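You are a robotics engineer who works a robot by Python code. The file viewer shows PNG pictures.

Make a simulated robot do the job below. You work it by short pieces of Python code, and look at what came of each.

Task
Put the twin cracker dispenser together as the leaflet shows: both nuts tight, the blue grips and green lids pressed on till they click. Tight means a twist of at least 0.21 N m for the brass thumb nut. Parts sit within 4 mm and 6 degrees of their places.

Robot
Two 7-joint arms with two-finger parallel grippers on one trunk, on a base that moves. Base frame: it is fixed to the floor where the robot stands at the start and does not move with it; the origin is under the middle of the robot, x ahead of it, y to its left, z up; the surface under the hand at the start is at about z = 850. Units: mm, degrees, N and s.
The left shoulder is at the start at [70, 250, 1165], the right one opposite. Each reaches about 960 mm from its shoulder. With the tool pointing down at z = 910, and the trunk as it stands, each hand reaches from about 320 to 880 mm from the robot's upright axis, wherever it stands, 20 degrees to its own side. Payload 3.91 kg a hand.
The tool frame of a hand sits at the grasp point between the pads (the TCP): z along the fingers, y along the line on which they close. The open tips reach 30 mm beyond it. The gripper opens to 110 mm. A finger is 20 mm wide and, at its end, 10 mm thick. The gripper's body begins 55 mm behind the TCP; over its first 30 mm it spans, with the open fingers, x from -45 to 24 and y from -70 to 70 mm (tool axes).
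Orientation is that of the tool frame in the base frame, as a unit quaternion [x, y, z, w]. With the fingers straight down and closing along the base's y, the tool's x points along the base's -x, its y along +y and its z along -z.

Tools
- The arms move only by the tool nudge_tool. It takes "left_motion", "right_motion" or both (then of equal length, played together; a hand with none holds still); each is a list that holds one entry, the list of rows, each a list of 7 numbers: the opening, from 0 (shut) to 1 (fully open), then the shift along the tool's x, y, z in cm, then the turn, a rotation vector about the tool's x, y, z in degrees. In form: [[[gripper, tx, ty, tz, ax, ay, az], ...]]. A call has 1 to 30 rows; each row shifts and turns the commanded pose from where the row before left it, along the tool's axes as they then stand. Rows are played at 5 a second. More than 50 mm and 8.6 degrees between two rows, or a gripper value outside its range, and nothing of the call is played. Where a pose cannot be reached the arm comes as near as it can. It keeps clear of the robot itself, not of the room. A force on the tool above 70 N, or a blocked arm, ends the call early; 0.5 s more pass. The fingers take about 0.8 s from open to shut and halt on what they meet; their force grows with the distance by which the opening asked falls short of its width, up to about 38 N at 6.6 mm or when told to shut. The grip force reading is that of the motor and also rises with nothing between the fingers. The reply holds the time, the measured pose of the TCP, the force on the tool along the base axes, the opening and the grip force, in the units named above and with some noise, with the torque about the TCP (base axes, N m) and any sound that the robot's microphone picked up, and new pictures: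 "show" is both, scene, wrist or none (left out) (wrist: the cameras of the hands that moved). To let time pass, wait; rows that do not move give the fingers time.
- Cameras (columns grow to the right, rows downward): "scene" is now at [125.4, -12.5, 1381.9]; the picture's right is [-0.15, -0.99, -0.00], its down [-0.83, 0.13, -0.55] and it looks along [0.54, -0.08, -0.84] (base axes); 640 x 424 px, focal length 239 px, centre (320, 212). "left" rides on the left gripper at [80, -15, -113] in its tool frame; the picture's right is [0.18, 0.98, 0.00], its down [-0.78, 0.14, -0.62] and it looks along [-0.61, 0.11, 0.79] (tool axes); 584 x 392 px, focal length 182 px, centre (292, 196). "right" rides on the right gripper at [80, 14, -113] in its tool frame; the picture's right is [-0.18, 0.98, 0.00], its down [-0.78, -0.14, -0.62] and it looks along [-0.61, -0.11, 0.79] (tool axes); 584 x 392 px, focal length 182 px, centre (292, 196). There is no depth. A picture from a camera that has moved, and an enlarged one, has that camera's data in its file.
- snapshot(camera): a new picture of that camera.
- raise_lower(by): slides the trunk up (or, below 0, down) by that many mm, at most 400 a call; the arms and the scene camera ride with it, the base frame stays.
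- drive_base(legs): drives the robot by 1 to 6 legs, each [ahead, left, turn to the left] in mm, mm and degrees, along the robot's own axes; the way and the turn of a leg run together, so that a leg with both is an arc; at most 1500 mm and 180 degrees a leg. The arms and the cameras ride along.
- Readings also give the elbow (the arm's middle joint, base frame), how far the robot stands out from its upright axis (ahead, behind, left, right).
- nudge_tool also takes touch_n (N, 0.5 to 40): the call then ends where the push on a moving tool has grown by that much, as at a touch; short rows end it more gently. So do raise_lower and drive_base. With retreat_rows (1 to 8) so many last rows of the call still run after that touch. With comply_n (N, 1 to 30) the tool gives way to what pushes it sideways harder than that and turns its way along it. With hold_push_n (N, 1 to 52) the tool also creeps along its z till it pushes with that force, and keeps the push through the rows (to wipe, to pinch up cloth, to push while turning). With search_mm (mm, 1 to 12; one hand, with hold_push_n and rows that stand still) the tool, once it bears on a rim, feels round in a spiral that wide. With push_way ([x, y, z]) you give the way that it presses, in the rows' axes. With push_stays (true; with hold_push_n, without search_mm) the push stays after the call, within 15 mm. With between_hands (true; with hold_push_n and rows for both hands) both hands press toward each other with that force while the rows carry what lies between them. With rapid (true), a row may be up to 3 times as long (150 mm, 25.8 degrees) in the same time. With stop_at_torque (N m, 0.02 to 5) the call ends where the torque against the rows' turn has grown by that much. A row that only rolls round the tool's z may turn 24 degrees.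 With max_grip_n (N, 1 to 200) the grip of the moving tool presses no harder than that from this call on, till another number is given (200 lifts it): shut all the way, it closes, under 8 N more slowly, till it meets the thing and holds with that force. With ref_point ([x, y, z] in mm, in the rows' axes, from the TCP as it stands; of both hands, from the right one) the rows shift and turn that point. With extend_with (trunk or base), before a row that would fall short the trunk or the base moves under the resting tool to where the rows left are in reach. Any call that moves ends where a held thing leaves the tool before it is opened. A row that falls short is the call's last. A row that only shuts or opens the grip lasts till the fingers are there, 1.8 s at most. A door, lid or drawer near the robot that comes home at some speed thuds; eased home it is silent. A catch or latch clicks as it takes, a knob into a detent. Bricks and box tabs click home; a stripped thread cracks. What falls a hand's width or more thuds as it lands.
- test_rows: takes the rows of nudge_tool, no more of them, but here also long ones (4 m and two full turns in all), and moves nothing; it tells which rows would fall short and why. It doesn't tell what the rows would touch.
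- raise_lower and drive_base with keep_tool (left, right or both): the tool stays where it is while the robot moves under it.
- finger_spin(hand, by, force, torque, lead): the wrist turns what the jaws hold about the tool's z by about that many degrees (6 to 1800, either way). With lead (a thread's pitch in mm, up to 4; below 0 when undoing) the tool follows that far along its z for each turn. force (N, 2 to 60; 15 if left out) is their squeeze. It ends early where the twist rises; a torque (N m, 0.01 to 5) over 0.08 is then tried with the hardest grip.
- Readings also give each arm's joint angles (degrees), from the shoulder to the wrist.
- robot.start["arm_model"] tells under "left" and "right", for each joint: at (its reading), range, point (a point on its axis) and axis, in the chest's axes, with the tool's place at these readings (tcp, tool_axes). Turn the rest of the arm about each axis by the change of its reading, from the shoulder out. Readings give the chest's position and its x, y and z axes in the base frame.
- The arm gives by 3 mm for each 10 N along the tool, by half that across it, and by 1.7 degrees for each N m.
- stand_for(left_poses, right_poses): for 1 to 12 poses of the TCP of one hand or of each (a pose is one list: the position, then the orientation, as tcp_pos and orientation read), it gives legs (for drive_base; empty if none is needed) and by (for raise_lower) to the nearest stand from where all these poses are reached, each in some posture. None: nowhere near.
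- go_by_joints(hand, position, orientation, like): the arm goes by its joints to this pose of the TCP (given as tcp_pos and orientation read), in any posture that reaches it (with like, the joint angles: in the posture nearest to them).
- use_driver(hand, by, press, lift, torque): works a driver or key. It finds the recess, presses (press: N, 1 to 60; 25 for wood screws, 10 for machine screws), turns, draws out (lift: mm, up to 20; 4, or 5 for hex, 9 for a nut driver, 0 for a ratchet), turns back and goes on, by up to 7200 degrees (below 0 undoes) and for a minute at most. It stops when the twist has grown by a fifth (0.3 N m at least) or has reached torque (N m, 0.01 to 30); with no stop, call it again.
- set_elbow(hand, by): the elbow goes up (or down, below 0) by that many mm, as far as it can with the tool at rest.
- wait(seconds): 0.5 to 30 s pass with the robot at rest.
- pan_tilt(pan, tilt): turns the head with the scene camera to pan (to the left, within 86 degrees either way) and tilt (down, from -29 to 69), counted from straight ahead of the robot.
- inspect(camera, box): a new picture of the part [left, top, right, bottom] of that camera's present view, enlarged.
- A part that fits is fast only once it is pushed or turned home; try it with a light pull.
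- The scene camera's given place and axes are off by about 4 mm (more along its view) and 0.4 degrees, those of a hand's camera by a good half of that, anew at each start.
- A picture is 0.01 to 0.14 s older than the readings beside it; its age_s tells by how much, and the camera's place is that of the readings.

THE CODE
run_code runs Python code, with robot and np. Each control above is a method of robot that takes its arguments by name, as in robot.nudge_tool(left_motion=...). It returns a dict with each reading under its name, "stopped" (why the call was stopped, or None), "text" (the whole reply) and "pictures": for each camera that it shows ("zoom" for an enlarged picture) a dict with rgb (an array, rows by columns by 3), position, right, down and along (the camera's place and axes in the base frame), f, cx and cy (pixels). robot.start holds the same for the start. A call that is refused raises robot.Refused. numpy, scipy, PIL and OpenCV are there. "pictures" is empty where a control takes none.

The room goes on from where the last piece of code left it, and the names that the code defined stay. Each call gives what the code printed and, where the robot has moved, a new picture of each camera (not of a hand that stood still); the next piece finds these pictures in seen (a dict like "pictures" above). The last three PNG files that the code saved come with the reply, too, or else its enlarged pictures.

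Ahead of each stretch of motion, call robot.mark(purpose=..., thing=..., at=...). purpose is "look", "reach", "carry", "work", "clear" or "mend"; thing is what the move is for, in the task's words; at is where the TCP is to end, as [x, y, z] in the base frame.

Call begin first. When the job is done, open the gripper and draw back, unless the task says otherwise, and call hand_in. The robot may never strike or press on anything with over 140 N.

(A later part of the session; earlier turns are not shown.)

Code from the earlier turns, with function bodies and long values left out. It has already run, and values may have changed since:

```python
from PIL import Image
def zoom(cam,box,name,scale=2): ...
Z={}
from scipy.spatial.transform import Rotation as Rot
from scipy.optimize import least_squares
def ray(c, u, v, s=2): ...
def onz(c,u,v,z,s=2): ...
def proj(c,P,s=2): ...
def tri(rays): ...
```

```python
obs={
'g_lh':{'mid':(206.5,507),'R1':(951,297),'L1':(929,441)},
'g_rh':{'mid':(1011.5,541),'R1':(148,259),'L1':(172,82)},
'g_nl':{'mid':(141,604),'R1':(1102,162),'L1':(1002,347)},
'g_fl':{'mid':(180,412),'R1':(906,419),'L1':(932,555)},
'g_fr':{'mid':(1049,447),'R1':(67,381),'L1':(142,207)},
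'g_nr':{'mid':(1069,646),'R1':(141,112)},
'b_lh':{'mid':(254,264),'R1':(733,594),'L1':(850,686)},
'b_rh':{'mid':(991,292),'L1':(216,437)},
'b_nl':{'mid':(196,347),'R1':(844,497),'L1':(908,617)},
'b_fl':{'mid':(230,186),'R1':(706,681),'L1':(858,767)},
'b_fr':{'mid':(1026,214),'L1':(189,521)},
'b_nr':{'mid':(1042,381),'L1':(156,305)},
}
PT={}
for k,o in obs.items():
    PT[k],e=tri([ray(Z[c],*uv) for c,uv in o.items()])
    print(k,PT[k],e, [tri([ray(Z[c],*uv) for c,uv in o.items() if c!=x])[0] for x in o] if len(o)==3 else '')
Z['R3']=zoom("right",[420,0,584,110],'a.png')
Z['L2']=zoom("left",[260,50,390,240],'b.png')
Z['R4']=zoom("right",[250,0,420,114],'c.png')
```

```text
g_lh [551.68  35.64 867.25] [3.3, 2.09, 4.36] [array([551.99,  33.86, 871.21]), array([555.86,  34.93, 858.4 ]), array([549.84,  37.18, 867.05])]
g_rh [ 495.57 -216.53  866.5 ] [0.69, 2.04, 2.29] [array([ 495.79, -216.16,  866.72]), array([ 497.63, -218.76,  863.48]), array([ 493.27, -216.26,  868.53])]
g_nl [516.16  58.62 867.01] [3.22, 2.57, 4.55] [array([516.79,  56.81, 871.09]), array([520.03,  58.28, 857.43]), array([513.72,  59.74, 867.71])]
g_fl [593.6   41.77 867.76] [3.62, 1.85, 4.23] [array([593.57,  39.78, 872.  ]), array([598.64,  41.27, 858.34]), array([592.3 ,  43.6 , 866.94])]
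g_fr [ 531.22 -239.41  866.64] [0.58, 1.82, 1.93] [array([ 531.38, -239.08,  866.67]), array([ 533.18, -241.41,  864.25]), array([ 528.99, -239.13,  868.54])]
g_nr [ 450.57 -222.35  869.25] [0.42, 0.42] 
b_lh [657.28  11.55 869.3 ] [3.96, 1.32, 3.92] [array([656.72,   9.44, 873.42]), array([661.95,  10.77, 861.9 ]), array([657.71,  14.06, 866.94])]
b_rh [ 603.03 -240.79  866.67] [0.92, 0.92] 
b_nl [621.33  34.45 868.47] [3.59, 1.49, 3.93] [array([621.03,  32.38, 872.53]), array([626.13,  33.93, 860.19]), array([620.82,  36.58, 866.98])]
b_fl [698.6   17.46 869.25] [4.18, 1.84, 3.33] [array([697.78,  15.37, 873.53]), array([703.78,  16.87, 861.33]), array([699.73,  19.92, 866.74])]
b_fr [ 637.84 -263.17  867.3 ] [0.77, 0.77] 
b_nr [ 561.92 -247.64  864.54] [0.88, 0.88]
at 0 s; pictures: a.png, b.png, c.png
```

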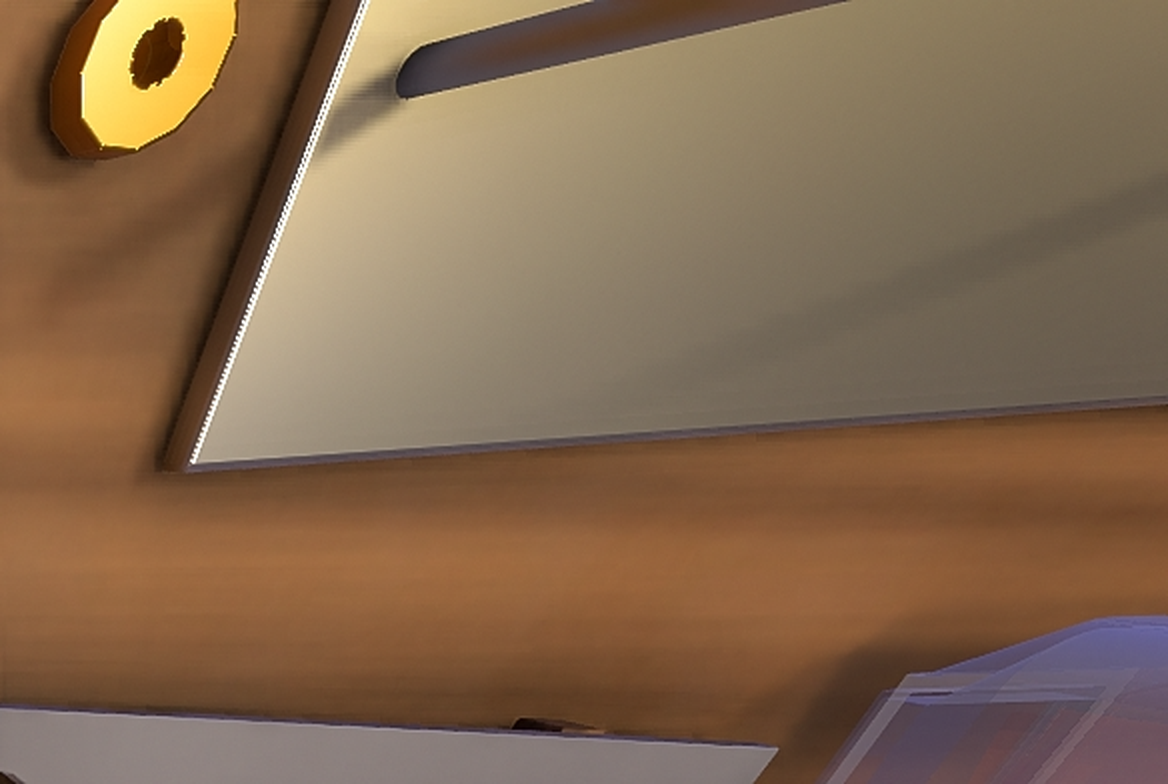

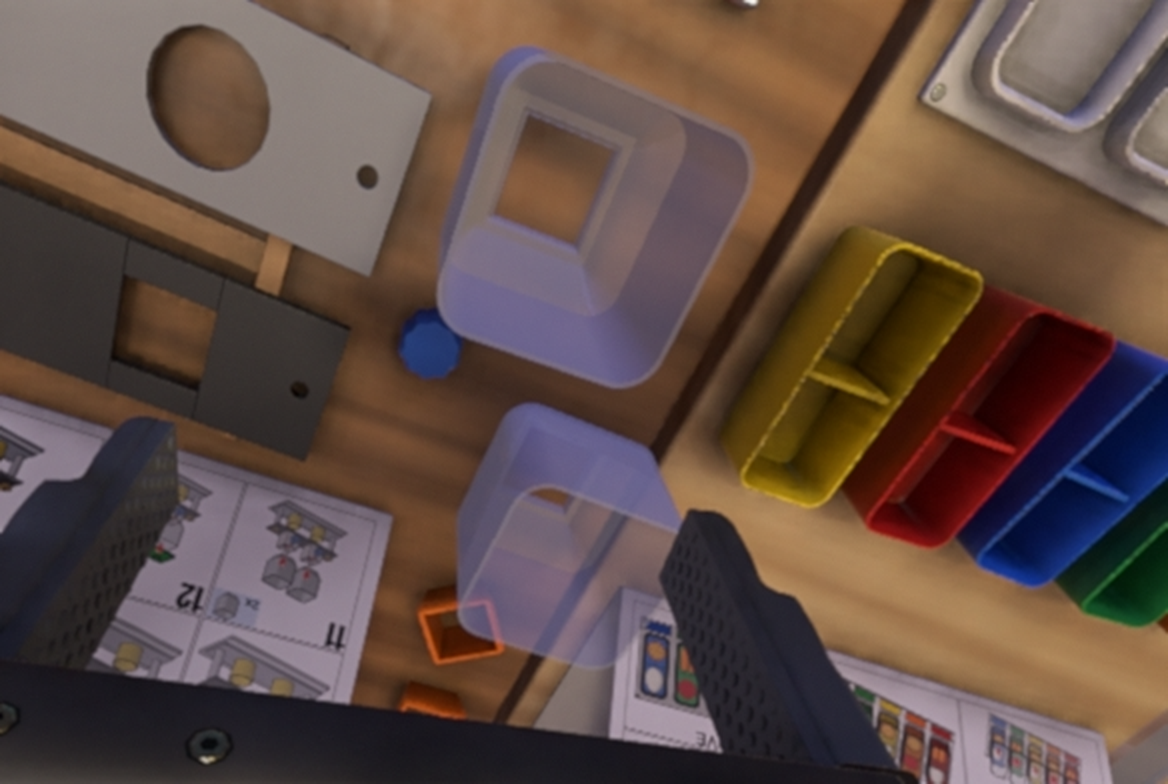

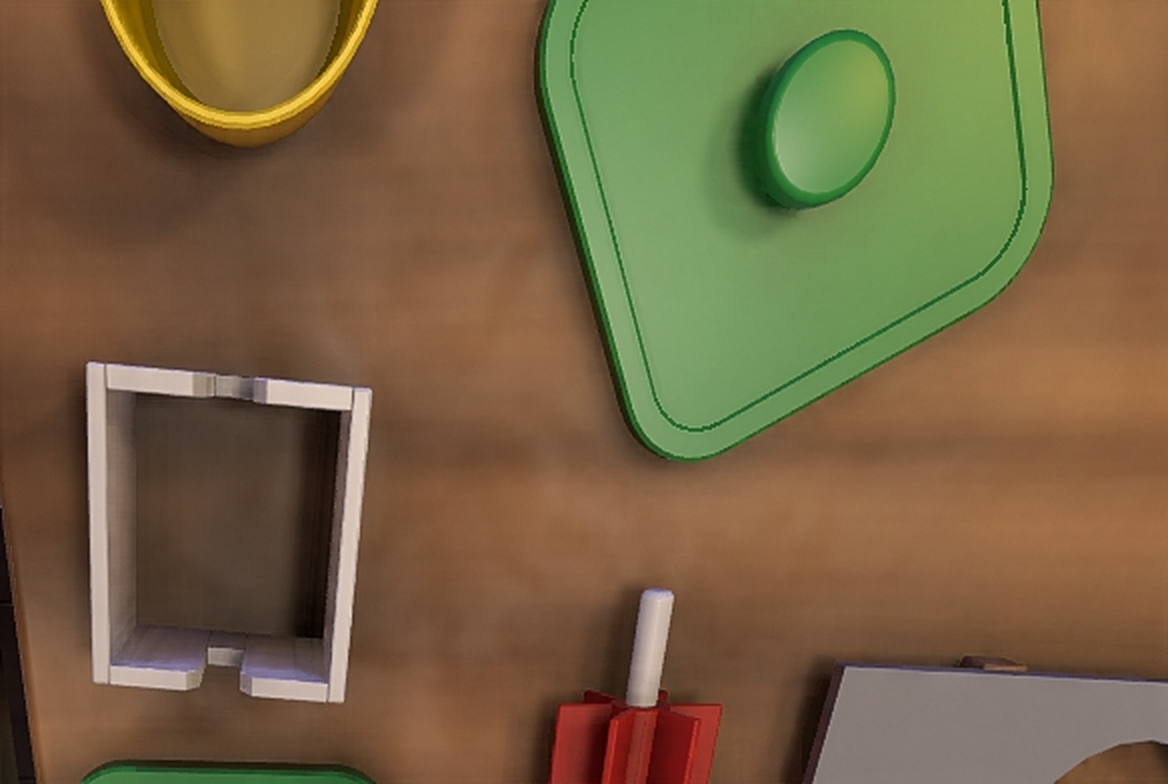

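```python
def height(c,top,bot,zb=850):
    B=onz(c,*bot,zb); o,d=ray(c,*top)
    P,e=tri([(o,d),(B,np.array([0,0,1.]))]); return B,P,e
c=Z['base']
print('base corners top', [onz(c,*p,860) for p in [(164,621),(244,242),(1109,208),(1145,574)]])
print('base near bottom', onz(c,167,632,850), onz(c,1143,587,850))
print('base far right', tri([ray(c,1109,208),ray(Z['R3'],190,466)]))
print('rodL',height(c,(93,212),(257,416),860))
print('rodR',height(c,(1093,173),(1075,381),860))
print('rodR foot', tri([ray(c,1075,381),ray(Z['R3'],418,70)]))
f=Z['front']
print('sp1',height(f,(205,410),(203,522)))
print('sp2',height(f,(757,422),(676,525)))
print('nut1',tri([ray(f,484,95),ray(Z['R3'],158,52)]))
print('nut2',onz(f,1092,417,864))
r=Z['right']
print('lid1 knob',tri([ray(r,484,403),ray(Z['R4'],832,112)]))
for a,b in [((782,55),(344,701)),((975,67),(94,683)),((1023,226),(87,363)),((818,213),(372,389))]:
    print('house1',tri([ray(r,*a),ray(Z['R4'],*b)]))
print('house1 bottom',onz(r,738,317,850),onz(r,922,331,850),onz(r,708,168,850))
print('cup1',height(r,(968,436),(895,497)))
rb=Z['rb']
print('lid2 knob',tri([ray(rb,735,706),ray(Z['R2'],449,422)]))
print('grip2',tri([ray(rb,528,350),ray(Z['R2'],504,697)]))
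print('wheel2 long end',tri([ray(rb,606,483),ray(Z['R2'],486,607)]),'short',tri([ray(rb,394,514),ray(Z['R2'],624,584)]))
print('wheel1 long end',tri([ray(r,489,175),ray(Z['R2'],714,197)]),'short',tri([ray(rb,399,745),ray(Z['R2'],684,389)]))
print('house2 bottom',onz(rb,472,320,850),onz(rb,599,290,850))
print('house2 top',[onz(rb,*p,925) for p in [(516,186),(653,154),(570,68),(441,99)]])
l=Z['left']
print('grip1',tri([ray(l,731,560),ray(Z['R1'],965,480),ray(Z['L1'],1001,640)]))
print('chute1',tri([ray(l,610,206),ray(Z['L2'],435,664)]), tri([ray(l,657,262),ray(Z['L2'],420,612)]),tri([ray(l,508,245),ray(Z['L2'],503,652)]))
print('chute2 top',[onz(l,*p,880) for p in [(560,80),(666,82),(652,146),(541,144)]],onz(l,650,191,850))
print('leaflet bottom',onz(l,733,389,850),onz(rb,400,424,850))
print('table back',onz(l,520,97,850),onz(rb,610,100,850))
S0=robot.start['pictures']['scene']
print('table front',onz(S0,172,315,850,1),onz(S0,300,313,850,1), 'right edge',onz(S0,486,279,850,1))
```

```text
base corners top [array([328.01, 199.28, 860.  ]), array([455.53, 184.82, 860.  ]), array([ 424.31, -103.28,  860.  ]), array([297.8 , -89.48, 860.  ])]
base near bottom [328.33 202.14 850.  ] [297.22 -89.53 850.  ]
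base far right (array([ 425.19, -103.02,  859.93]), [0.8, 0.8])
rodL (array([390.62, 176.43, 860.  ]), array([390.74, 176.26, 985.84]), [0.2, 0.2])
rodR (array([363.14, -80.28, 860.  ]), array([363.27, -79.82, 985.58]), [0.48, 0.48])
rodR foot (array([363.32, -79.97, 860.75]), [0.53, 0.53])
sp1 (array([252.74, -39.43, 850.  ]), array([252.81, -39.1 , 945.63]), [0.34, 0.34])
sp2 (array([ 233.64, -158.29,  850.  ]), array([ 233.89, -158.1 ,  937.95]), [0.31, 0.31])
nut1 (array([ 351.61, -134.66,  864.53]), [0.19, 0.19])
nut2 [ 240.44 -266.94  864.  ]
lid1 knob (array([ 344.35, -237.02,  877.25]), [0.41, 0.41])
house1 (array([ 427.77, -351.23,  912.61]), [1.12, 1.12])
house1 (array([ 413.82, -406.91,  913.55]), [1.34, 1.34])
house1 (array([ 357.76, -392.39,  915.19]), [1.21, 1.21])
house1 (array([ 371.86, -337.03,  913.54]), [0.97, 0.97])
house1 bottom [ 373.29 -338.67  850.  ] [ 359.64 -394.02  850.  ] [ 428.58 -351.84  850.  ]
cup1 (array([ 307.76, -360.12,  850.  ]), array([ 307.47, -360.28,  893.21]), [0.33, 0.33])
lid2 knob (array([ 497.39, -394.82,  873.65]), [1.65, 1.65])
grip2 (array([ 685.09, -399.39,  860.07]), [2.26, 2.26])
wheel2 long end (array([ 609.6 , -397.94,  865.42]), [0.76, 0.76]) short (array([ 608.73, -318.87,  863.59]), [0.23, 0.23])
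wheel1 long end (array([ 425.82, -269.86,  868.2 ]), [0.59, 0.59]) short (array([ 502.65, -283.7 ,  868.91]), [0.91, 0.91])
house2 bottom [ 719.24 -391.78  850.  ] [ 728.69 -448.01  850.  ]
house2 top [array([ 702.06, -378.72,  925.  ]), array([ 712.07, -434.39,  925.  ]), array([ 766.46, -424.04,  925.  ]), array([ 755.43, -369.51,  925.  ])]
grip1 (array([623.83,  75.22, 865.95]), [3.81, 2.4, 4.17])
chute1 (array([855.26, 119.96, 853.06]), [5.31, 5.31]) (array([805.69,  99.66, 858.6 ]), [3.64, 3.64]) (array([842.38, 166.91, 846.26]), [4.45, 4.45])
chute2 top [array([909.7 , 141.12, 880.  ]), array([900.84,  93.81, 880.  ]), array([854.94, 100.19, 880.  ]), array([863.82, 148.22, 880.  ])] [865.55 107.92 850.  ]
leaflet bottom [729.58  74.17 850.  ] [ 666.87 -344.51  850.  ]
table back [945.91 168.75 850.  ] [ 846.96 -500.08  850.  ]
table front [264.05 277.29 850.  ] [227.36  14.24 850.  ] right edge [ 234.76 -406.56  850.  ]
at 0 s; pictures: none, as the robot has not moved
```

```python
def Rdown(yaw):
    # fingers down; yaw=0: closing along base y, tool x along -x
    return Rot.from_euler('z',yaw,degrees=True)*Rot.from_quat([0,1,0,0])
def pose(p,R): return [float(x) for x in p]+[float(x) for x in R.as_quat()]
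tests={
'grey':((522,-90,890),[77.5,-102.5]),
'onrods':((377,48,1020),[84,-96]),
'onbase':((377,48,890),[84,-96]),
'cup1':((307,-360,910),[0,80,-100]),
'cup2':((235,-360,910),[0,80,-100]),
'sp1':((253,-39,945),[0,80,-100]),
'sp2':((234,-158,945),[0,80,-100]),
'nut2':((240,-267,885),[0,80,-100]),
'chute2':((882,120,890),[0,80,-100]),
'house2':((750,-414,920),[0,20,-70,110]),
'lid':((377,48,1190),[0]),
}
for k,(p,ys) in tests.items():
    for y in ys:
        for h in ['left','right']:
            try:
                r=robot.stand_for(**{h+'_poses':[pose(p,Rdown(y))]})
                print(k,y,h,r.get('legs'),r.get('by'))
            except Exception as e: print(k,y,h,'ERR',e)
print(r)
```

```text
grey 77.5 left [] 0.0
grey 77.5 right [] 0.0
grey -102.5 left [] 0.0
grey -102.5 right [] 0.0
onrods 84 left [] 0.0
onrods 84 right [] 0.0
onrods -96 left [] 0.0
onrods -96 right [] 0.0
onbase 84 left [] 0.0
onbase 84 right [] 0.0
onbase -96 left [] 0.0
onbase -96 right [] 0.0
cup1 0 left [[0.0, 0.0, -15.0]] 0.0
cup1 0 right [] 100.0
cup1 80 left [[0.0, 0.0, -15.0]] 0.0
cup1 80 right [] 100.0
cup1 -100 left [[0.0, 0.0, -15.0]] 0.0
cup1 -100 right [] 100.0
cup2 0 left [[-75.0, -150.0, 0.0]] 0.0
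cup2 0 right [] 200.0
cup2 80 left [[-75.0, -150.0, 0.0]] 0.0
cup2 80 right [] 200.0
cup2 -100 left [[-75.0, -150.0, 0.0]] 0.0
cup2 -100 right [] 200.0
sp1 0 left [[-75.0, 0.0, 0.0]] 0.0
sp1 0 right [[-75.0, 0.0, 0.0]] 0.0
sp1 80 left [] 0.0
sp1 80 right [] 0.0
sp1 -100 left [] 0.0
sp1 -100 right [] 0.0
sp2 0 left [[-75.0, 0.0, 0.0]] 0.0
sp2 0 right [] 200.0
sp2 80 left [] 0.0
sp2 80 right [] 200.0
sp2 -100 left [] 0.0
sp2 -100 right [] 200.0
nut2 0 left [[-75.0, 0.0, 0.0]] 0.0
nut2 0 right [] 200.0
nut2 80 left [[-75.0, 0.0, 0.0]] 0.0
nut2 80 right [] 200.0
nut2 -100 left [[-75.0, 0.0, 0.0]] 0.0
nut2 -100 right [] 200.0
chute2 0 left [[75.0, 0.0, 0.0], [0.0, 0.0, -30.0]] 0.0
chute2 0 right [[75.0, 0.0, 0.0], [0.0, 0.0, 60.0]] 0.0
chute2 80 left [[75.0, 0.0, 0.0], [0.0, 0.0, -30.0]] 0.0
chute2 80 right [[75.0, 0.0, 0.0], [0.0, 0.0, 60.0]] 0.0
chute2 -100 left [[75.0, 0.0, 0.0], [0.0, 0.0, -30.0]] 0.0
chute2 -100 right [[75.0, 0.0, 0.0], [0.0, 0.0, 60.0]] 0.0
house2 0 left [[0.0, 0.0, -90.0]] 0.0
house2 0 right [[75.0, 0.0, 0.0]] 0.0
house2 20 left [[0.0, 0.0, -90.0]] 0.0
house2 20 right [[75.0, 0.0, 0.0]] 0.0
house2 -70 left [[0.0, 0.0, -90.0]] 0.0
house2 -70 right [[75.0, 0.0, 0.0]] 0.0
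house2 110 left [[0.0, 0.0, -90.0]] 0.0
house2 110 right [[75.0, 0.0, 0.0]] 0.0
lid 0 left [] 0.0
lid 0 right [] 0.0
{'stopped': None, 'text': 'legs: []\nby: 0.0', 'legs': [], 'by': 0.0, 'pictures': {}}
at 0 s; pictures: scene
```

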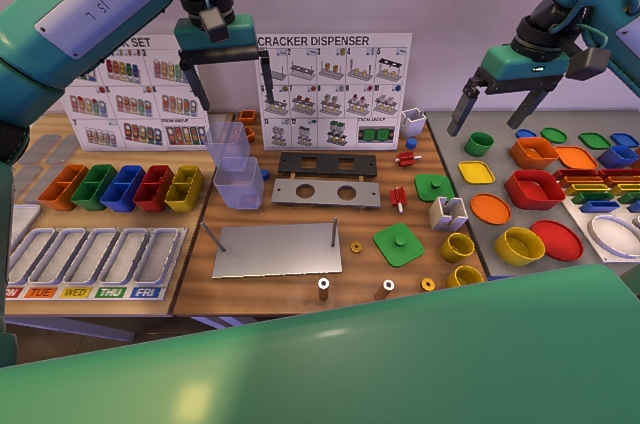

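```python
Z['fR']=zoom("scene",[435,60,585,160],'a.png')
Z['fL']=zoom("scene",[165,20,315,120],'b.png')
Z['fRr']=zoom("right",[150,120,450,260],'c.png')
for i in range(4):
    r=robot.snapshot(camera='right'); p=r['pictures']['right']; print(p['position'],np.array(p['along'])*1000, list(r.keys()))
    r=robot.snapshot(camera='scene'); p=r['pictures']['scene']; print(p['position'],np.array(p['along'])*1000)
```

```text
[ 365.5 -353.8 1232.6] [ 605.6 -109.6 -788.1] ['stopped', 'text', 'taken', 'pictures']
[ 125.4  -12.5 1381.9] [ 541.5  -83.1 -836.6]
[ 365.5 -353.8 1232.6] [ 605.6 -109.6 -788.1] ['stopped', 'text', 'taken', 'pictures']
[ 125.4  -12.5 1381.9] [ 541.5  -83.1 -836.6]
[ 365.5 -353.8 1232.6] [ 605.6 -109.6 -788.1] ['stopped', 'text', 'taken', 'pictures']
[ 125.4  -12.5 1381.9] [ 541.5  -83.1 -836.6]
[ 365.5 -353.8 1232.6] [ 605.6 -109.6 -788.1] ['stopped', 'text', 'taken', 'pictures']
[ 125.4  -12.5 1381.9] [ 541.5  -83.1 -836.6]
at 0 s; pictures: a.png, b.png, c.png
```

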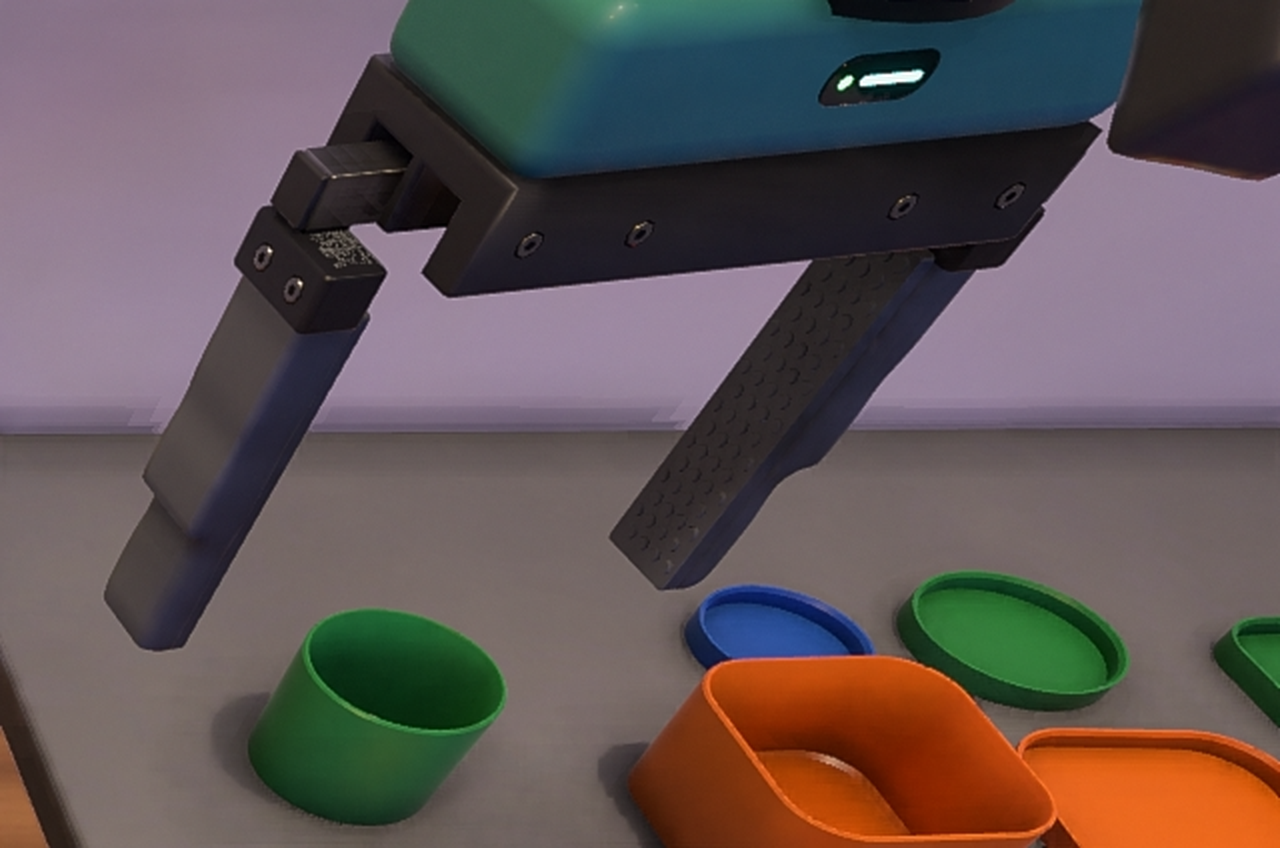

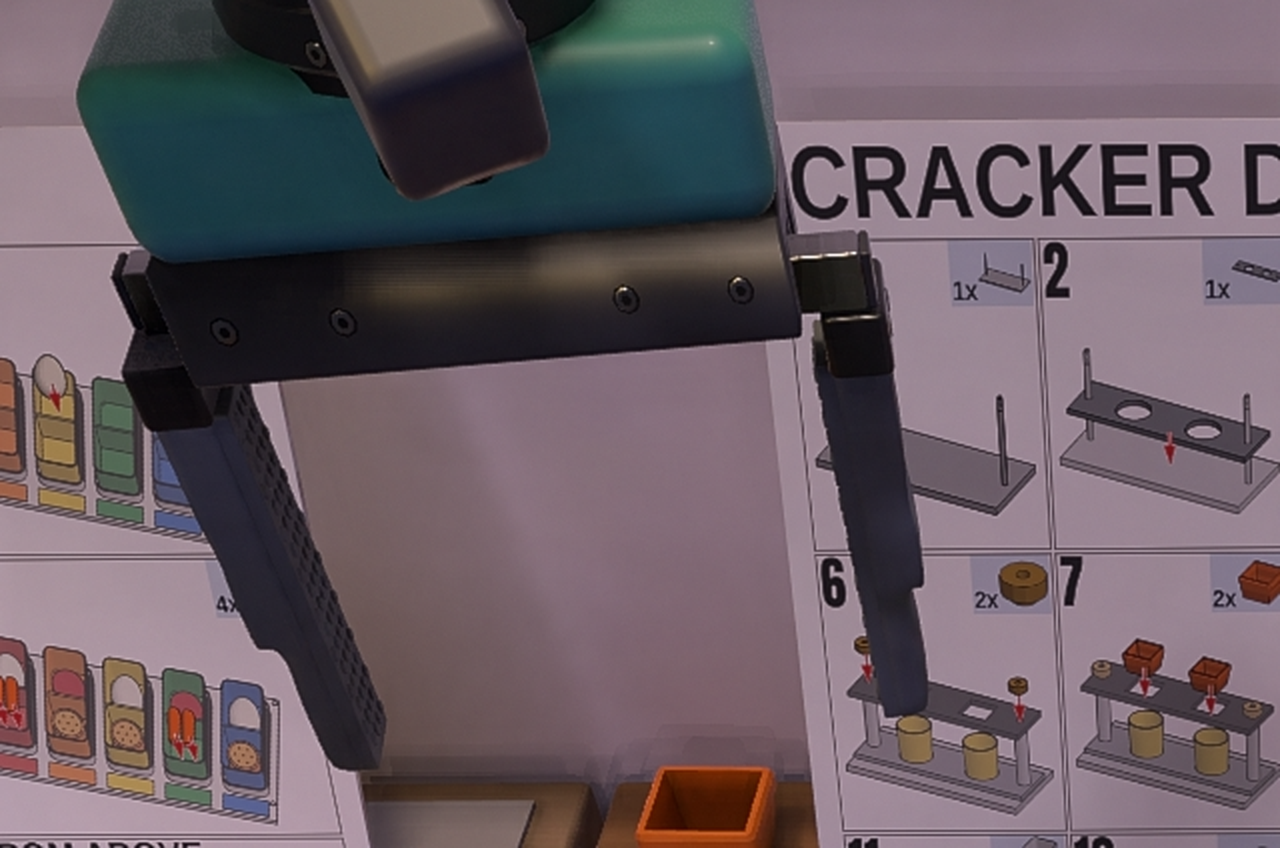

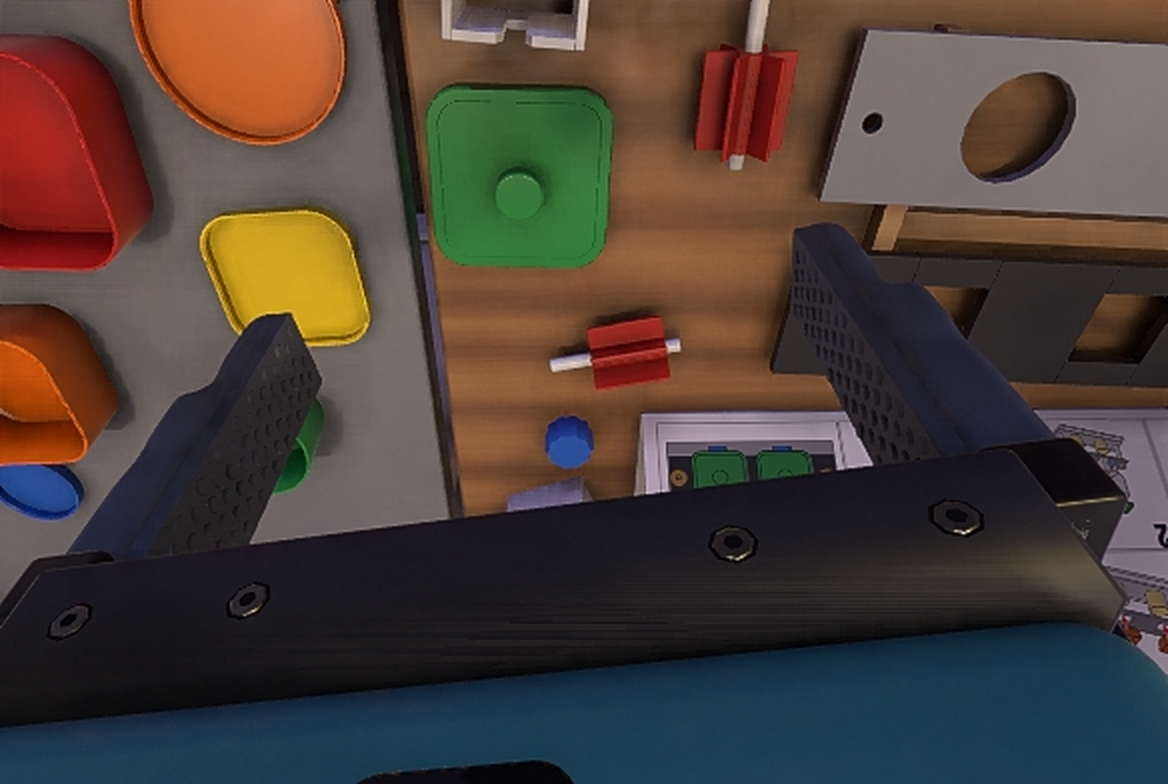

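```python
Z['fLl']=zoom("left",[140,130,440,280],'a.png')
Z['tipL']=zoom("scene",[195,215,225,235],'b.png')
Z['tipR']=zoom("scene",[320,210,350,230],'c.png')
```

```text
at 0 s; pictures: a.png, b.png, c.png
```

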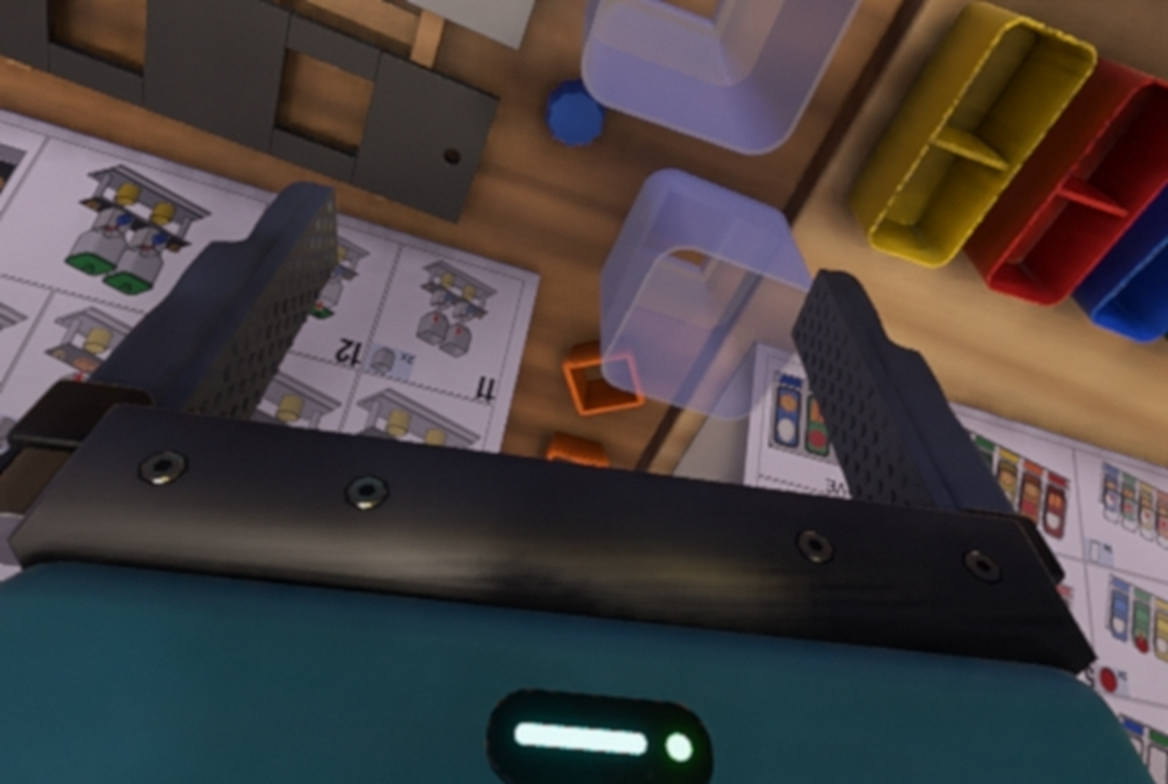

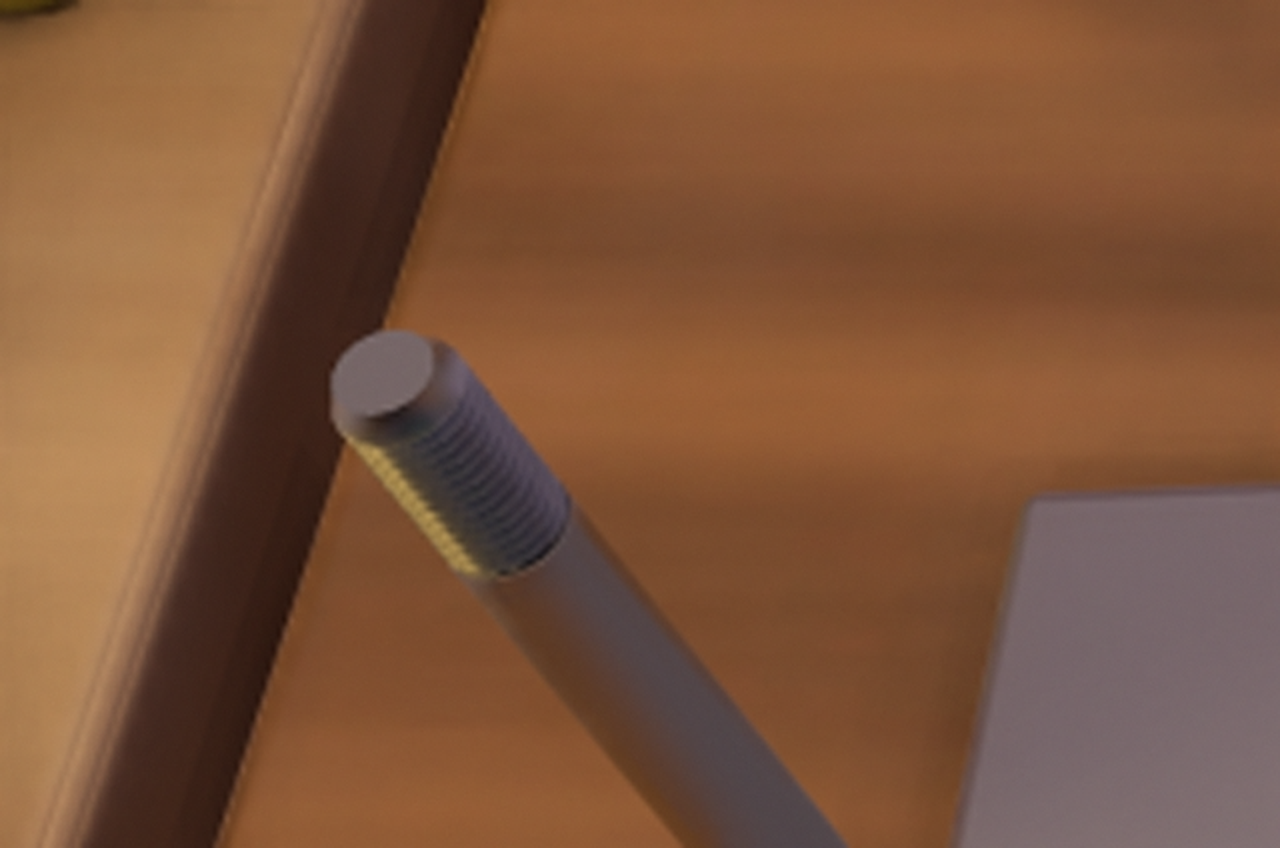

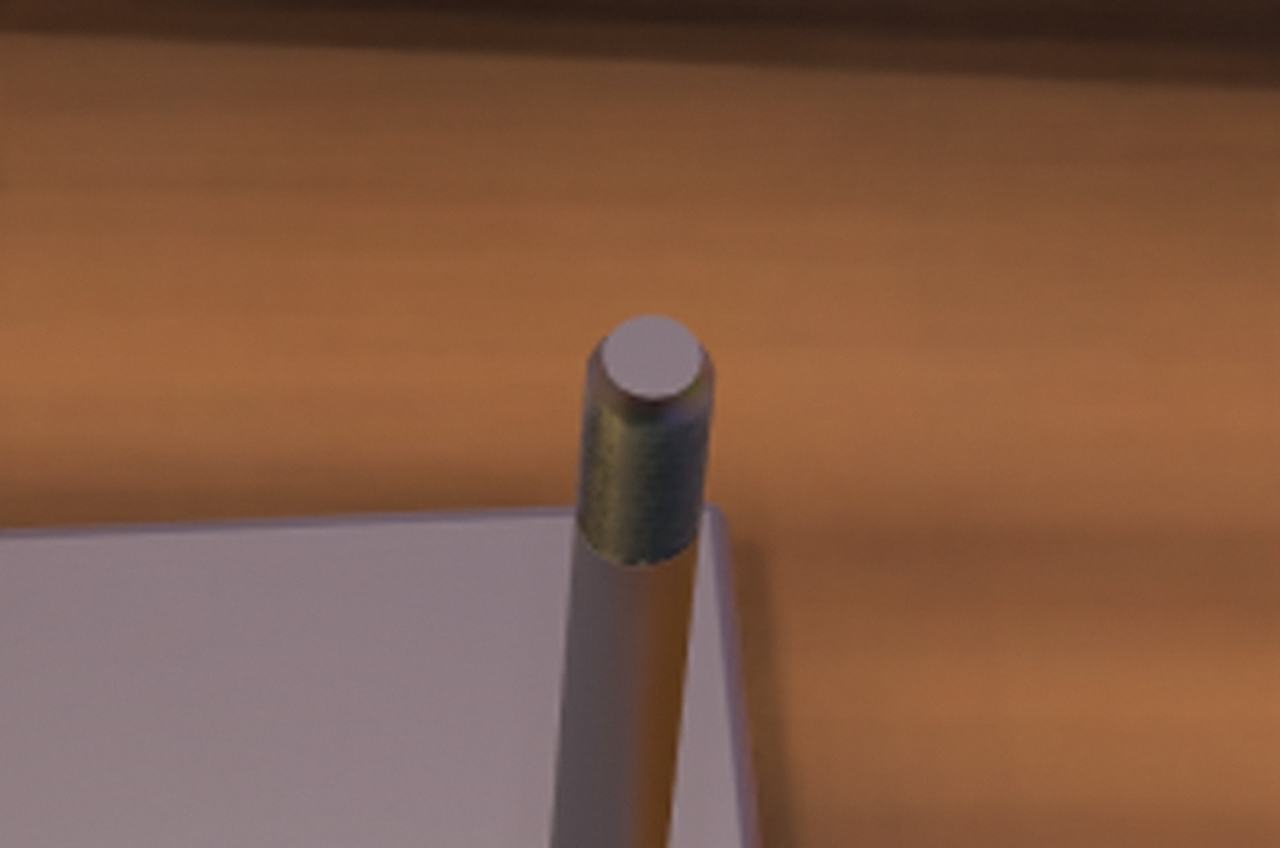

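```python
ST=[robot.start]   # readings
def cur(): return ST[-1]
def tp(h,st=None):
    st=st or cur(); return np.array(st[h+'_tcp_pos'],float),Rot.from_quat(st[h+'_orientation'])
for k,z in Z.items():
    p=np.array(z['position'])
    z['cam']='scene' if abs(p[0]-125.4)<1 else ('right' if p[1]<0 else 'left'); z['st']=0
def camR(c):
    M=np.array([c['right'],c['down'],c['along']],float).T
    return Rot.from_matrix(M)
for h in ['left','right']:
    c=robot.start['pictures'][h]; p,R=tp(h)
    print(h,R.inv().apply(np.array(c['position'])-p),np.round((R.inv()*camR(c)).as_matrix().T,4).tolist())
CAL={k:np.zeros(6) for k in ['scene','left','right']}
def cc(c,cal=None):
    # corrected camera
    x=(cal or CAL)[c['cam']]; R=camR(c)
    M=(R*Rot.from_rotvec(x[3:],degrees=True)).as_matrix()
    d=dict(c); d['position']=np.array(c['position'])+R.apply(x[:3]); d['right'],d['down'],d['along']=M.T
    return d
obs['base_fr']={'base':(1109,208),'R3':(190,466)}
obs['nut1']={'front':(484,95),'R3':(158,52)}
obs['h1a']={'right':(782,55),'R4':(344,701)}
obs['h1b']={'right':(975,67),'R4':(94,683)}
obs['h1c']={'right':(1023,226),'R4':(87,363)}
obs['h1d']={'right':(818,213),'R4':(372,389)}
obs['lid2']={'rb':(735,706),'R2':(449,422)}
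obs['ch1a']={'left':(610,206),'L2':(435,664)}
obs['ch1b']={'left':(657,262),'L2':(420,612)}
obs['ch1c']={'left':(508,245),'L2':(503,652)}
obs['leafL']={'left':(733,387),'L2':(393,516),'R1':(779,711)}
obs['leafR']={'rb':(400,421),'R2':(583,658),'L1':(42,552)}
# tool-fixed: (view, hand, name, uv)
tobs=[]
for v,h,uvs in [('fR','right',[(529,245),(640,234),(904,206),(1011,195)]),('fL','left',[(224,332),(343,322),(626,298),(740,290)]),
                ('fRr','right',[(956,517),(733,543),(248,600),(69,621)]),('fLl','left',[(982,566),(815,546),(367,492),(163,467)])]:
    for i,uv in enumerate(uvs): tobs.append((v,h,'s%d'%i,uv))
tobs+=[('fR','right','f-far',(610,539)),('fR','right','f-near',(663,589)),('fRr','right','f-far',(322,382)),('fRr','right','f-near',(291,314)),
       ('fRr','right','f+near',(794,234)),('fRr','right','f+far',(791,306)),
       ('fLl','left','f+near',(821,271)),('fLl','left','f+far',(792,333)),('fLl','left','f-near',(335,190)),('fLl','left','f-far',(336,261)),
       ('fL','left','f+far',(386,716)),('fL','left','f+near',(379,767))]
def toolpts(t):
    sx,sz,a,b,fx,fy,fz=t
    return {'s0':(sx,a,sz),'s1':(sx,b,sz),'s2':(sx,-b,sz),'s3':(sx,-a,sz),'f-far':(-fx,-fy,fz),'f-near':(fx,-fy,fz),'f+far':(-fx,fy,fz),'f+near':(fx,fy,fz)}
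TP0=np.array([19,-63,45,25,10,55,30.])
planes=[['g_lh','g_rh','g_nl','g_fl','g_fr','g_nr'],['b_lh','b_rh','b_nl','b_fl','b_fr','b_nr'],['h1a','h1b','h1c','h1d'],['ch1a','ch1b','ch1c'],['leafL','leafR']]
def BA(verbose=True,sp=0.3,sr=0.04):
    global CAL,TPt
    names=[k for k in obs if len(obs[k])>1]
    P0=np.array([tri([ray(cc(Z[v]),*uv) for v,uv in obs[k].items()])[0] for k in names])
    keys=sorted({(Z[v]['st'],Z[v]['cam']) for k in names for v in obs[k]}|{(Z[v]['st'],h) for v,h,_,_ in tobs}|{(Z[v]['st'],Z[v]['cam']) for v,h,_,_ in tobs})
    ki={k:i for i,k in enumerate(keys)}
    x0=np.concatenate([CAL['scene'],CAL['left'],CAL['right'],TP0,np.zeros(6*len(keys)),P0.ravel()])
    views={v for k in names for v in obs[k]}|{t[0] for t in tobs}
    base={v:(np.array(Z[v]['position'],float),camR(Z[v]).as_matrix()) for v in views}
    tps={(Z[v]['st'],h):tp(h,ST[Z[v]['st']]) for v,h,_,_ in tobs}
    tps={k:(p,R.as_matrix()) for k,(p,R) in tps.items()}
    def res(x,det=False):
        cal={'scene':x[:6],'left':x[6:12],'right':x[12:18]}; t=toolpts(x[18:25]); D=x[25:25+6*len(keys)].reshape(-1,6); P=x[25+6*len(keys):].reshape(-1,3)
        calR={k:Rot.from_rotvec(v[3:],degrees=True).as_matrix() for k,v in cal.items()}
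        DR=Rot.from_rotvec(D[:,3:],degrees=True).as_matrix()
        C={}
        for v in views:
            z=Z[v]; p,R=base[v]; i=ki[(z['st'],z['cam'])]
            C[v]=(p+R@cal[z['cam']][:3]+D[i,:3],DR[i]@R@calR[z['cam']])
        out=[];lab=[]
        def pr(v,X,uv):
            p,R=C[v]; q=(X-p)@R; z=Z[v]
            return np.array([q[0]/q[2]*z['f']+z['cx'],q[1]/q[2]*z['f']+z['cy']])*2-uv
        for k,X in zip(names,P):
            for v,uv in obs[k].items(): out.append(pr(v,X,uv)/1.2); lab.append((k,v))
        for v,h,n,uv in tobs:
            k=(Z[v]['st'],h); p,R=tps[k]; i=ki[k]
            out.append(pr(v,p+D[i,:3]+DR[i]@R@np.array(t[n]),uv)/(1.5 if n[0]=='s' else 2.5)); lab.append((n,v))
        if det: return out,lab,cal,P,D
        out+= [x[:3]/4,x[3:6]/.4,x[6:9]/2.5,x[9:12]/.25,x[12:15]/2.5,x[15:18]/.25,(x[18:25]-TP0)/np.array([10,10,10,10,.7,.7,.7]),(D/np.array([sp]*3+[sr]*3)).ravel()]
        for pl in planes:
            zz=np.array([P[names.index(k),2] for k in pl if k in names])
            if len(zz)>1: out.append((zz-zz.mean())/0.2)
        return np.concatenate(out)
    s=least_squares(res,x0,loss='soft_l1',f_scale=2)
    out,lab,cal,P,D=res(s.x,True)
    CAL={k:v.copy() for k,v in cal.items()}; TPt=s.x[18:25]
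    for k,X in zip(names,P): PT[k]=X
    cov=np.linalg.inv(s.jac.T@s.jac); sd=np.sqrt(np.diag(cov))
    if verbose:
        for i,k in enumerate(['scene','left','right']): print(k,CAL[k],'sd',sd[6*i:6*i+6])
        print('tool',TPt,'rms',np.sqrt(np.mean(np.square(out))))
        print('big',[(l,o.round(1)) for l,o in zip(lab,out) if np.linalg.norm(o)>2.2])
        print('Dmax',np.abs(D).max(0))
    return dict(zip(keys,D))
D=BA()
for k in obs: print(k,PT[k])
```

```text
left [  80.28  -14.48 -112.09] [[0.1783, 0.984, 0.0004], [-0.7764, 0.1409, -0.6143], [-0.6045, 0.1092, 0.7891]]
right [  81.26   13.94 -113.94] [[-0.1762, 0.9843, -0.0004], [-0.7746, -0.1389, -0.617], [-0.6074, -0.1084, 0.7869]]
scene [-0.08  2.17  5.15  0.45 -0.04  0.78] sd [0.84 1.2  1.05 0.14 0.08 0.07]
left [ 3.4  -1.28 -4.53  0.03 -0.05 -0.09] sd [0.19 0.57 0.77 0.14 0.08 0.07]
right [ 3.7   0.3   4.03  0.19 -0.07 -0.04] sd [0.16 0.56 0.76 0.14 0.07 0.07]
tool [ 23.7  -64.38  45.82  25.13   9.28  56.01  29.83] rms 0.4680572858927312
big []
Dmax [0.07 0.03 0.3  0.02 0.01 0.  ]
g_lh [550.72  35.01 869.57]
g_rh [ 493.61 -215.08  869.58]
g_nl [515.41  57.98 869.61]
g_fl [592.64  41.07 869.62]
g_fr [ 528.87 -237.94  869.61]
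g_nr [ 451.59 -220.82  869.56]
b_lh [656.34  10.9  870.48]
b_rh [ 599.07 -238.89  870.46]
b_nl [620.25  33.57 870.4 ]
b_fl [697.6   16.57 870.47]
b_fr [ 634.09 -261.77  870.45]
b_nr [ 557.25 -244.09  870.38]
base_fr [ 427.26 -102.29  860.54]
nut1 [ 354.02 -132.97  864.01]
h1a [ 428.9  -349.05  910.04]
h1b [ 414.97 -404.85  909.98]
h1c [ 359.05 -390.47  910.04]
h1d [ 373.32 -334.68  910.04]
lid2 [ 497.55 -392.29  872.65]
ch1a [836.01 115.63 872.81]
ch1b [793.84  96.57 872.83]
ch1c [816.97 158.72 872.81]
leafL [735.67  70.74 853.04]
leafR [ 665.07 -344.21  853.02]
at 0 s; pictures: none, as the robot has not moved
```

```python
AM=robot.start['arm_model']
def FK(h,q,full=False):
    m=AM[h]; R=np.eye(3); t=np.zeros(3); pts=[]
    for i in range(7):
        a=np.array(m['axis'][i]); a=a/np.linalg.norm(a); p=np.array(m['point'][i])
        pts.append(R@p+t)
        Ri=Rot.from_rotvec(a*np.radians(q[i]-m['at'][i])).as_matrix()
        t=R@(p-Ri@p)+t; R=R@Ri
    P=R@np.array(m['tcp'])+t; Rt=R@np.array(m['tool_axes']).T
    return (P,Rt,pts) if full else (P,Rt)
def IK(h,p,R,q0=None,chest=(4.4,-1.7,1165.5),head=0,w=0.02):
    m=AM[h]; rg=np.array(m['range']); q0=np.array(q0 if q0 is not None else cur()[h+'_joint angles'],float)
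    Rc=Rot.from_euler('z',head,degrees=True)
    pl=Rc.inv().apply(np.array(p,float)-np.array(chest)); Rl=(Rc.inv()*R).as_matrix()
    def f(q):
        P,Rt=FK(h,q)
        mg=np.minimum(q-rg[:,0],rg[:,1]-q)
        return np.concatenate([P-pl,Rot.from_matrix(Rl.T@Rt).as_rotvec(degrees=True)*3,w*(q-q0)*0.3,0.05*np.maximum(0,25-mg)])
    s=least_squares(f,np.clip(q0,rg[:,0]+.5,rg[:,1]-.5),bounds=(rg[:,0],rg[:,1]))
    q=s.x; mg=np.minimum(q-rg[:,0],rg[:,1]-q)
    return q,float(np.linalg.norm(s.fun[:6])),float(mg.min()),int(mg.argmin()),Rc.apply(FK(h,q,True)[2][3])+np.array(chest)
from scipy.spatial.transform import Slerp
def plan(start,wps,v=45,w=8.0,blend=40,n=None,ease=True):
    """start=(p,R,g); wps=list of (p,R,g) ; returns list of poses (p,R,g), corners rounded"""
    W=[start]+list(wps); P=[np.array(x[0],float) for x in W]; Rs=[x[1] for x in W]; G=[x[2] for x in W]
    dense=[];us=[]
    def lin(i,t): return P[i]+(P[i+1]-P[i])*t
    L=[np.linalg.norm(P[i+1]-P[i]) for i in range(len(P)-1)]
    bl=blend if isinstance(blend,(list,tuple)) else [blend]*len(L)
    fa=[0]+[min(.5,bl[i-1]/max(L[i],1e-6)) for i in range(1,len(L))]
    fb=[min(.5,bl[i]/max(L[i],1e-6)) for i in range(len(L)-1)]+[0]
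    for i in range(len(L)):
        for t in np.linspace(fa[i],1-fb[i],60): dense.append(lin(i,t)); us.append(i+t)
        if i<len(L)-1:
            a=lin(i,1-fb[i]);b=P[i+1];c=lin(i+1,fa[i+1])
            for t in np.linspace(0,1,40)[1:-1]:
                dense.append((1-t)**2*a+2*t*(1-t)*b+t*t*c); us.append((1-t)**2*(i+1-fb[i])+2*t*(1-t)*(i+1)+t*t*(i+1+fa[i+1]))
    dense=np.array(dense);us=np.clip(np.array(us),0,len(L))
    sl=Slerp(np.arange(len(W)),Rot.concatenate(Rs)); Rd=sl(us)
    da=np.degrees((Rd[:-1].inv()*Rd[1:]).magnitude()); dp=np.linalg.norm(np.diff(dense,axis=0),axis=1)
    gd=np.interp(us,np.arange(len(W)),G)
    s=np.concatenate([[0],np.cumsum(np.maximum(np.maximum(dp/v,da/w),np.abs(np.diff(gd))/0.3)+1e-9)])
    def prof(N):
        k=np.ones(N)
        if ease and N>=4: k[0]=.5;k[-1]=.35;k[-2]=.75
        elif ease and N>=2: k[-1]=.6
        return k
    N=1
    while prof(N).sum()<s[-1]: N+=1
    if n: N=max(N,n)
    k=prof(N); ss=np.cumsum(k)/k.sum()*s[-1]
    uu=np.clip(np.interp(ss,s,us),0,len(L))
    return [(np.array([np.interp(x,s,dense[:,j]) for j in range(3)]),sl(u),float(np.interp(u,np.arange(len(W)),G))) for x,u in zip(ss,uu)]
def torows(start,poses):
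    p,R=start[0],start[1]; rows=[]
    for p2,R2,g in poses:
        rows.append([float(np.clip(g,0,1))]+[float(x) for x in R.inv().apply(p2-p)/10]+[float(x) for x in (R.inv()*R2).as_rotvec(degrees=True)])
        p,R=p2,R2
    return rows
GR={'left':1.0,'right':1.0}
def here(h):
    p,R=tp(h); return (p,R,GR[h])
def mk(h,wps,**k):
    s=here(h); return torows(s,plan(s,wps,**k))
def rep(r,hs=('left','right')):
    print('t',r.get('time'),'stopped:',r['stopped'])
    for h in hs:
        p,R=tp(h,r); e=(R*Rot.from_quat([0,1,0,0]).inv()).as_euler('xyz',degrees=True)
        print(h,p,'rpy',e,'F',r[h+'_wrist_force'],'T',r[h+'_torque'],'w',r[h+'_gripper_width'],'gf',r[h+'_grasp_force'],'\n   q',r[h+'_joint angles'],'elb',r[h+'_elbow'])
    known=('left_','right_','time','trunk travel','robot x','stands out','chest','head pan','stopped')
    ex=[l for l in r['text'].split('\n') if not l.startswith(known)]
    if ex: print('   ',ex)
def run(left=None,right=None,**k):
    a={}
    if left is not None: a['left_motion']=[left]
    if right is not None: a['right_motion']=[right]
    r=robot.nudge_tool(**a,**k); ST.append(r)
    if left is not None: GR['left']=left[-1][0]
    if right is not None: GR['right']=right[-1][0]
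    rep(r,[h for h,x in (('left',left),('right',right)) if x is not None]); return r
def test(h,rows):
    r=robot.test_rows(**{h+'_motion':[rows]}); print(h,len(rows),'rows:',r['text']); return r
def zm(cam,box,key,name=None,scale=2):
    r=robot.inspect(camera=cam,box=[float(x) for x in box]); z=r['pictures']['zoom']; z['cam']=cam; z['st']=len(ST)-1; Z[key]=z
    if name:
        im=Image.fromarray(z['rgb']); im.resize((int(im.width*scale),int(im.height*scale)),Image.LANCZOS).save(name)
    return z
def snap(cam):
    c=robot.snapshot(camera=cam)['pictures'][cam]; c['cam']=cam; c['st']=len(ST)-1; return c
gc=(PT['g_lh']+PT['g_rh'])/2; d=PT['g_lh']-PT['g_rh']; gy=np.degrees(np.arctan2(d[1],d[0])); print(gc,gy,np.linalg.norm(d))
for h,y in (('left',gy),('right',gy-180)):
    test(h,mk(h,[(gc+[0,0,80],Rdown(y),.85),(gc+[0,0,20],Rdown(y),.85)]))
    test(h,mk(h,[(gc+[0,0,80],Rdown(y),.85),(gc+[0,0,20],Rdown(y),.85),(gc+[0,0,160],Rdown(y),.85),((378,48,1030),Rdown(y+7),.85),((378,48,890),Rdown(y+7),.85)],v=70,w=12))
    for p in [gc+[0,0,20],(378,48,1030),(378,48,890)]: print(IK(h,p,Rdown(y)))
```

```text
[522.16 -90.04 869.58] 77.13727662388793 256.52520856069617
left 13 rows: every row is in reach
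left 15 rows: every row is in reach
(array([  77.46,    6.58,  -88.25,   90.27, -102.25,   90.43,  -19.39]), 0.0014032858057054765, 24.566048439054555, 5, array([ 460.68,  275.47, 1081.1 ]))
(array([ 97.31,  27.19, -87.65, 128.42, -81.15,  90.43,  -1.47]), 0.006922782542876763, 15.582474720981594, 3, array([ 431.77,  414.68, 1214.26]))
(array([  76.44,   27.38,  -92.22,  127.41, -104.47,   90.66,   -2.67]), 0.006493898954159556, 16.58898574438038, 3, array([ 424.47,  415.72, 1080.8 ]))
right 16 rows: every row is in reach
right 17 rows: every row is in reach
(array([  74.81,   31.59,  -84.97,  107.62, -102.99,   91.01,   -1.79]), 0.0022297621780139076, 23.9874861328839, 5, array([ 409.75, -443.05, 1077.52]))
(array([ 96.45,  11.79, -87.12, 117.9 , -82.27,  90.61,  29.18]), 0.0025545962406962434, 24.386502317657587, 5, array([ 462.92, -312.57, 1213.31]))
(array([  76.86,   12.03,  -92.39,  116.95, -103.58,   91.16,   27.9 ]), 0.0029112469067547266, 23.83789257155874, 5, array([ 455.23, -314.35, 1077.18]))
at 0 s; pictures: scene
```

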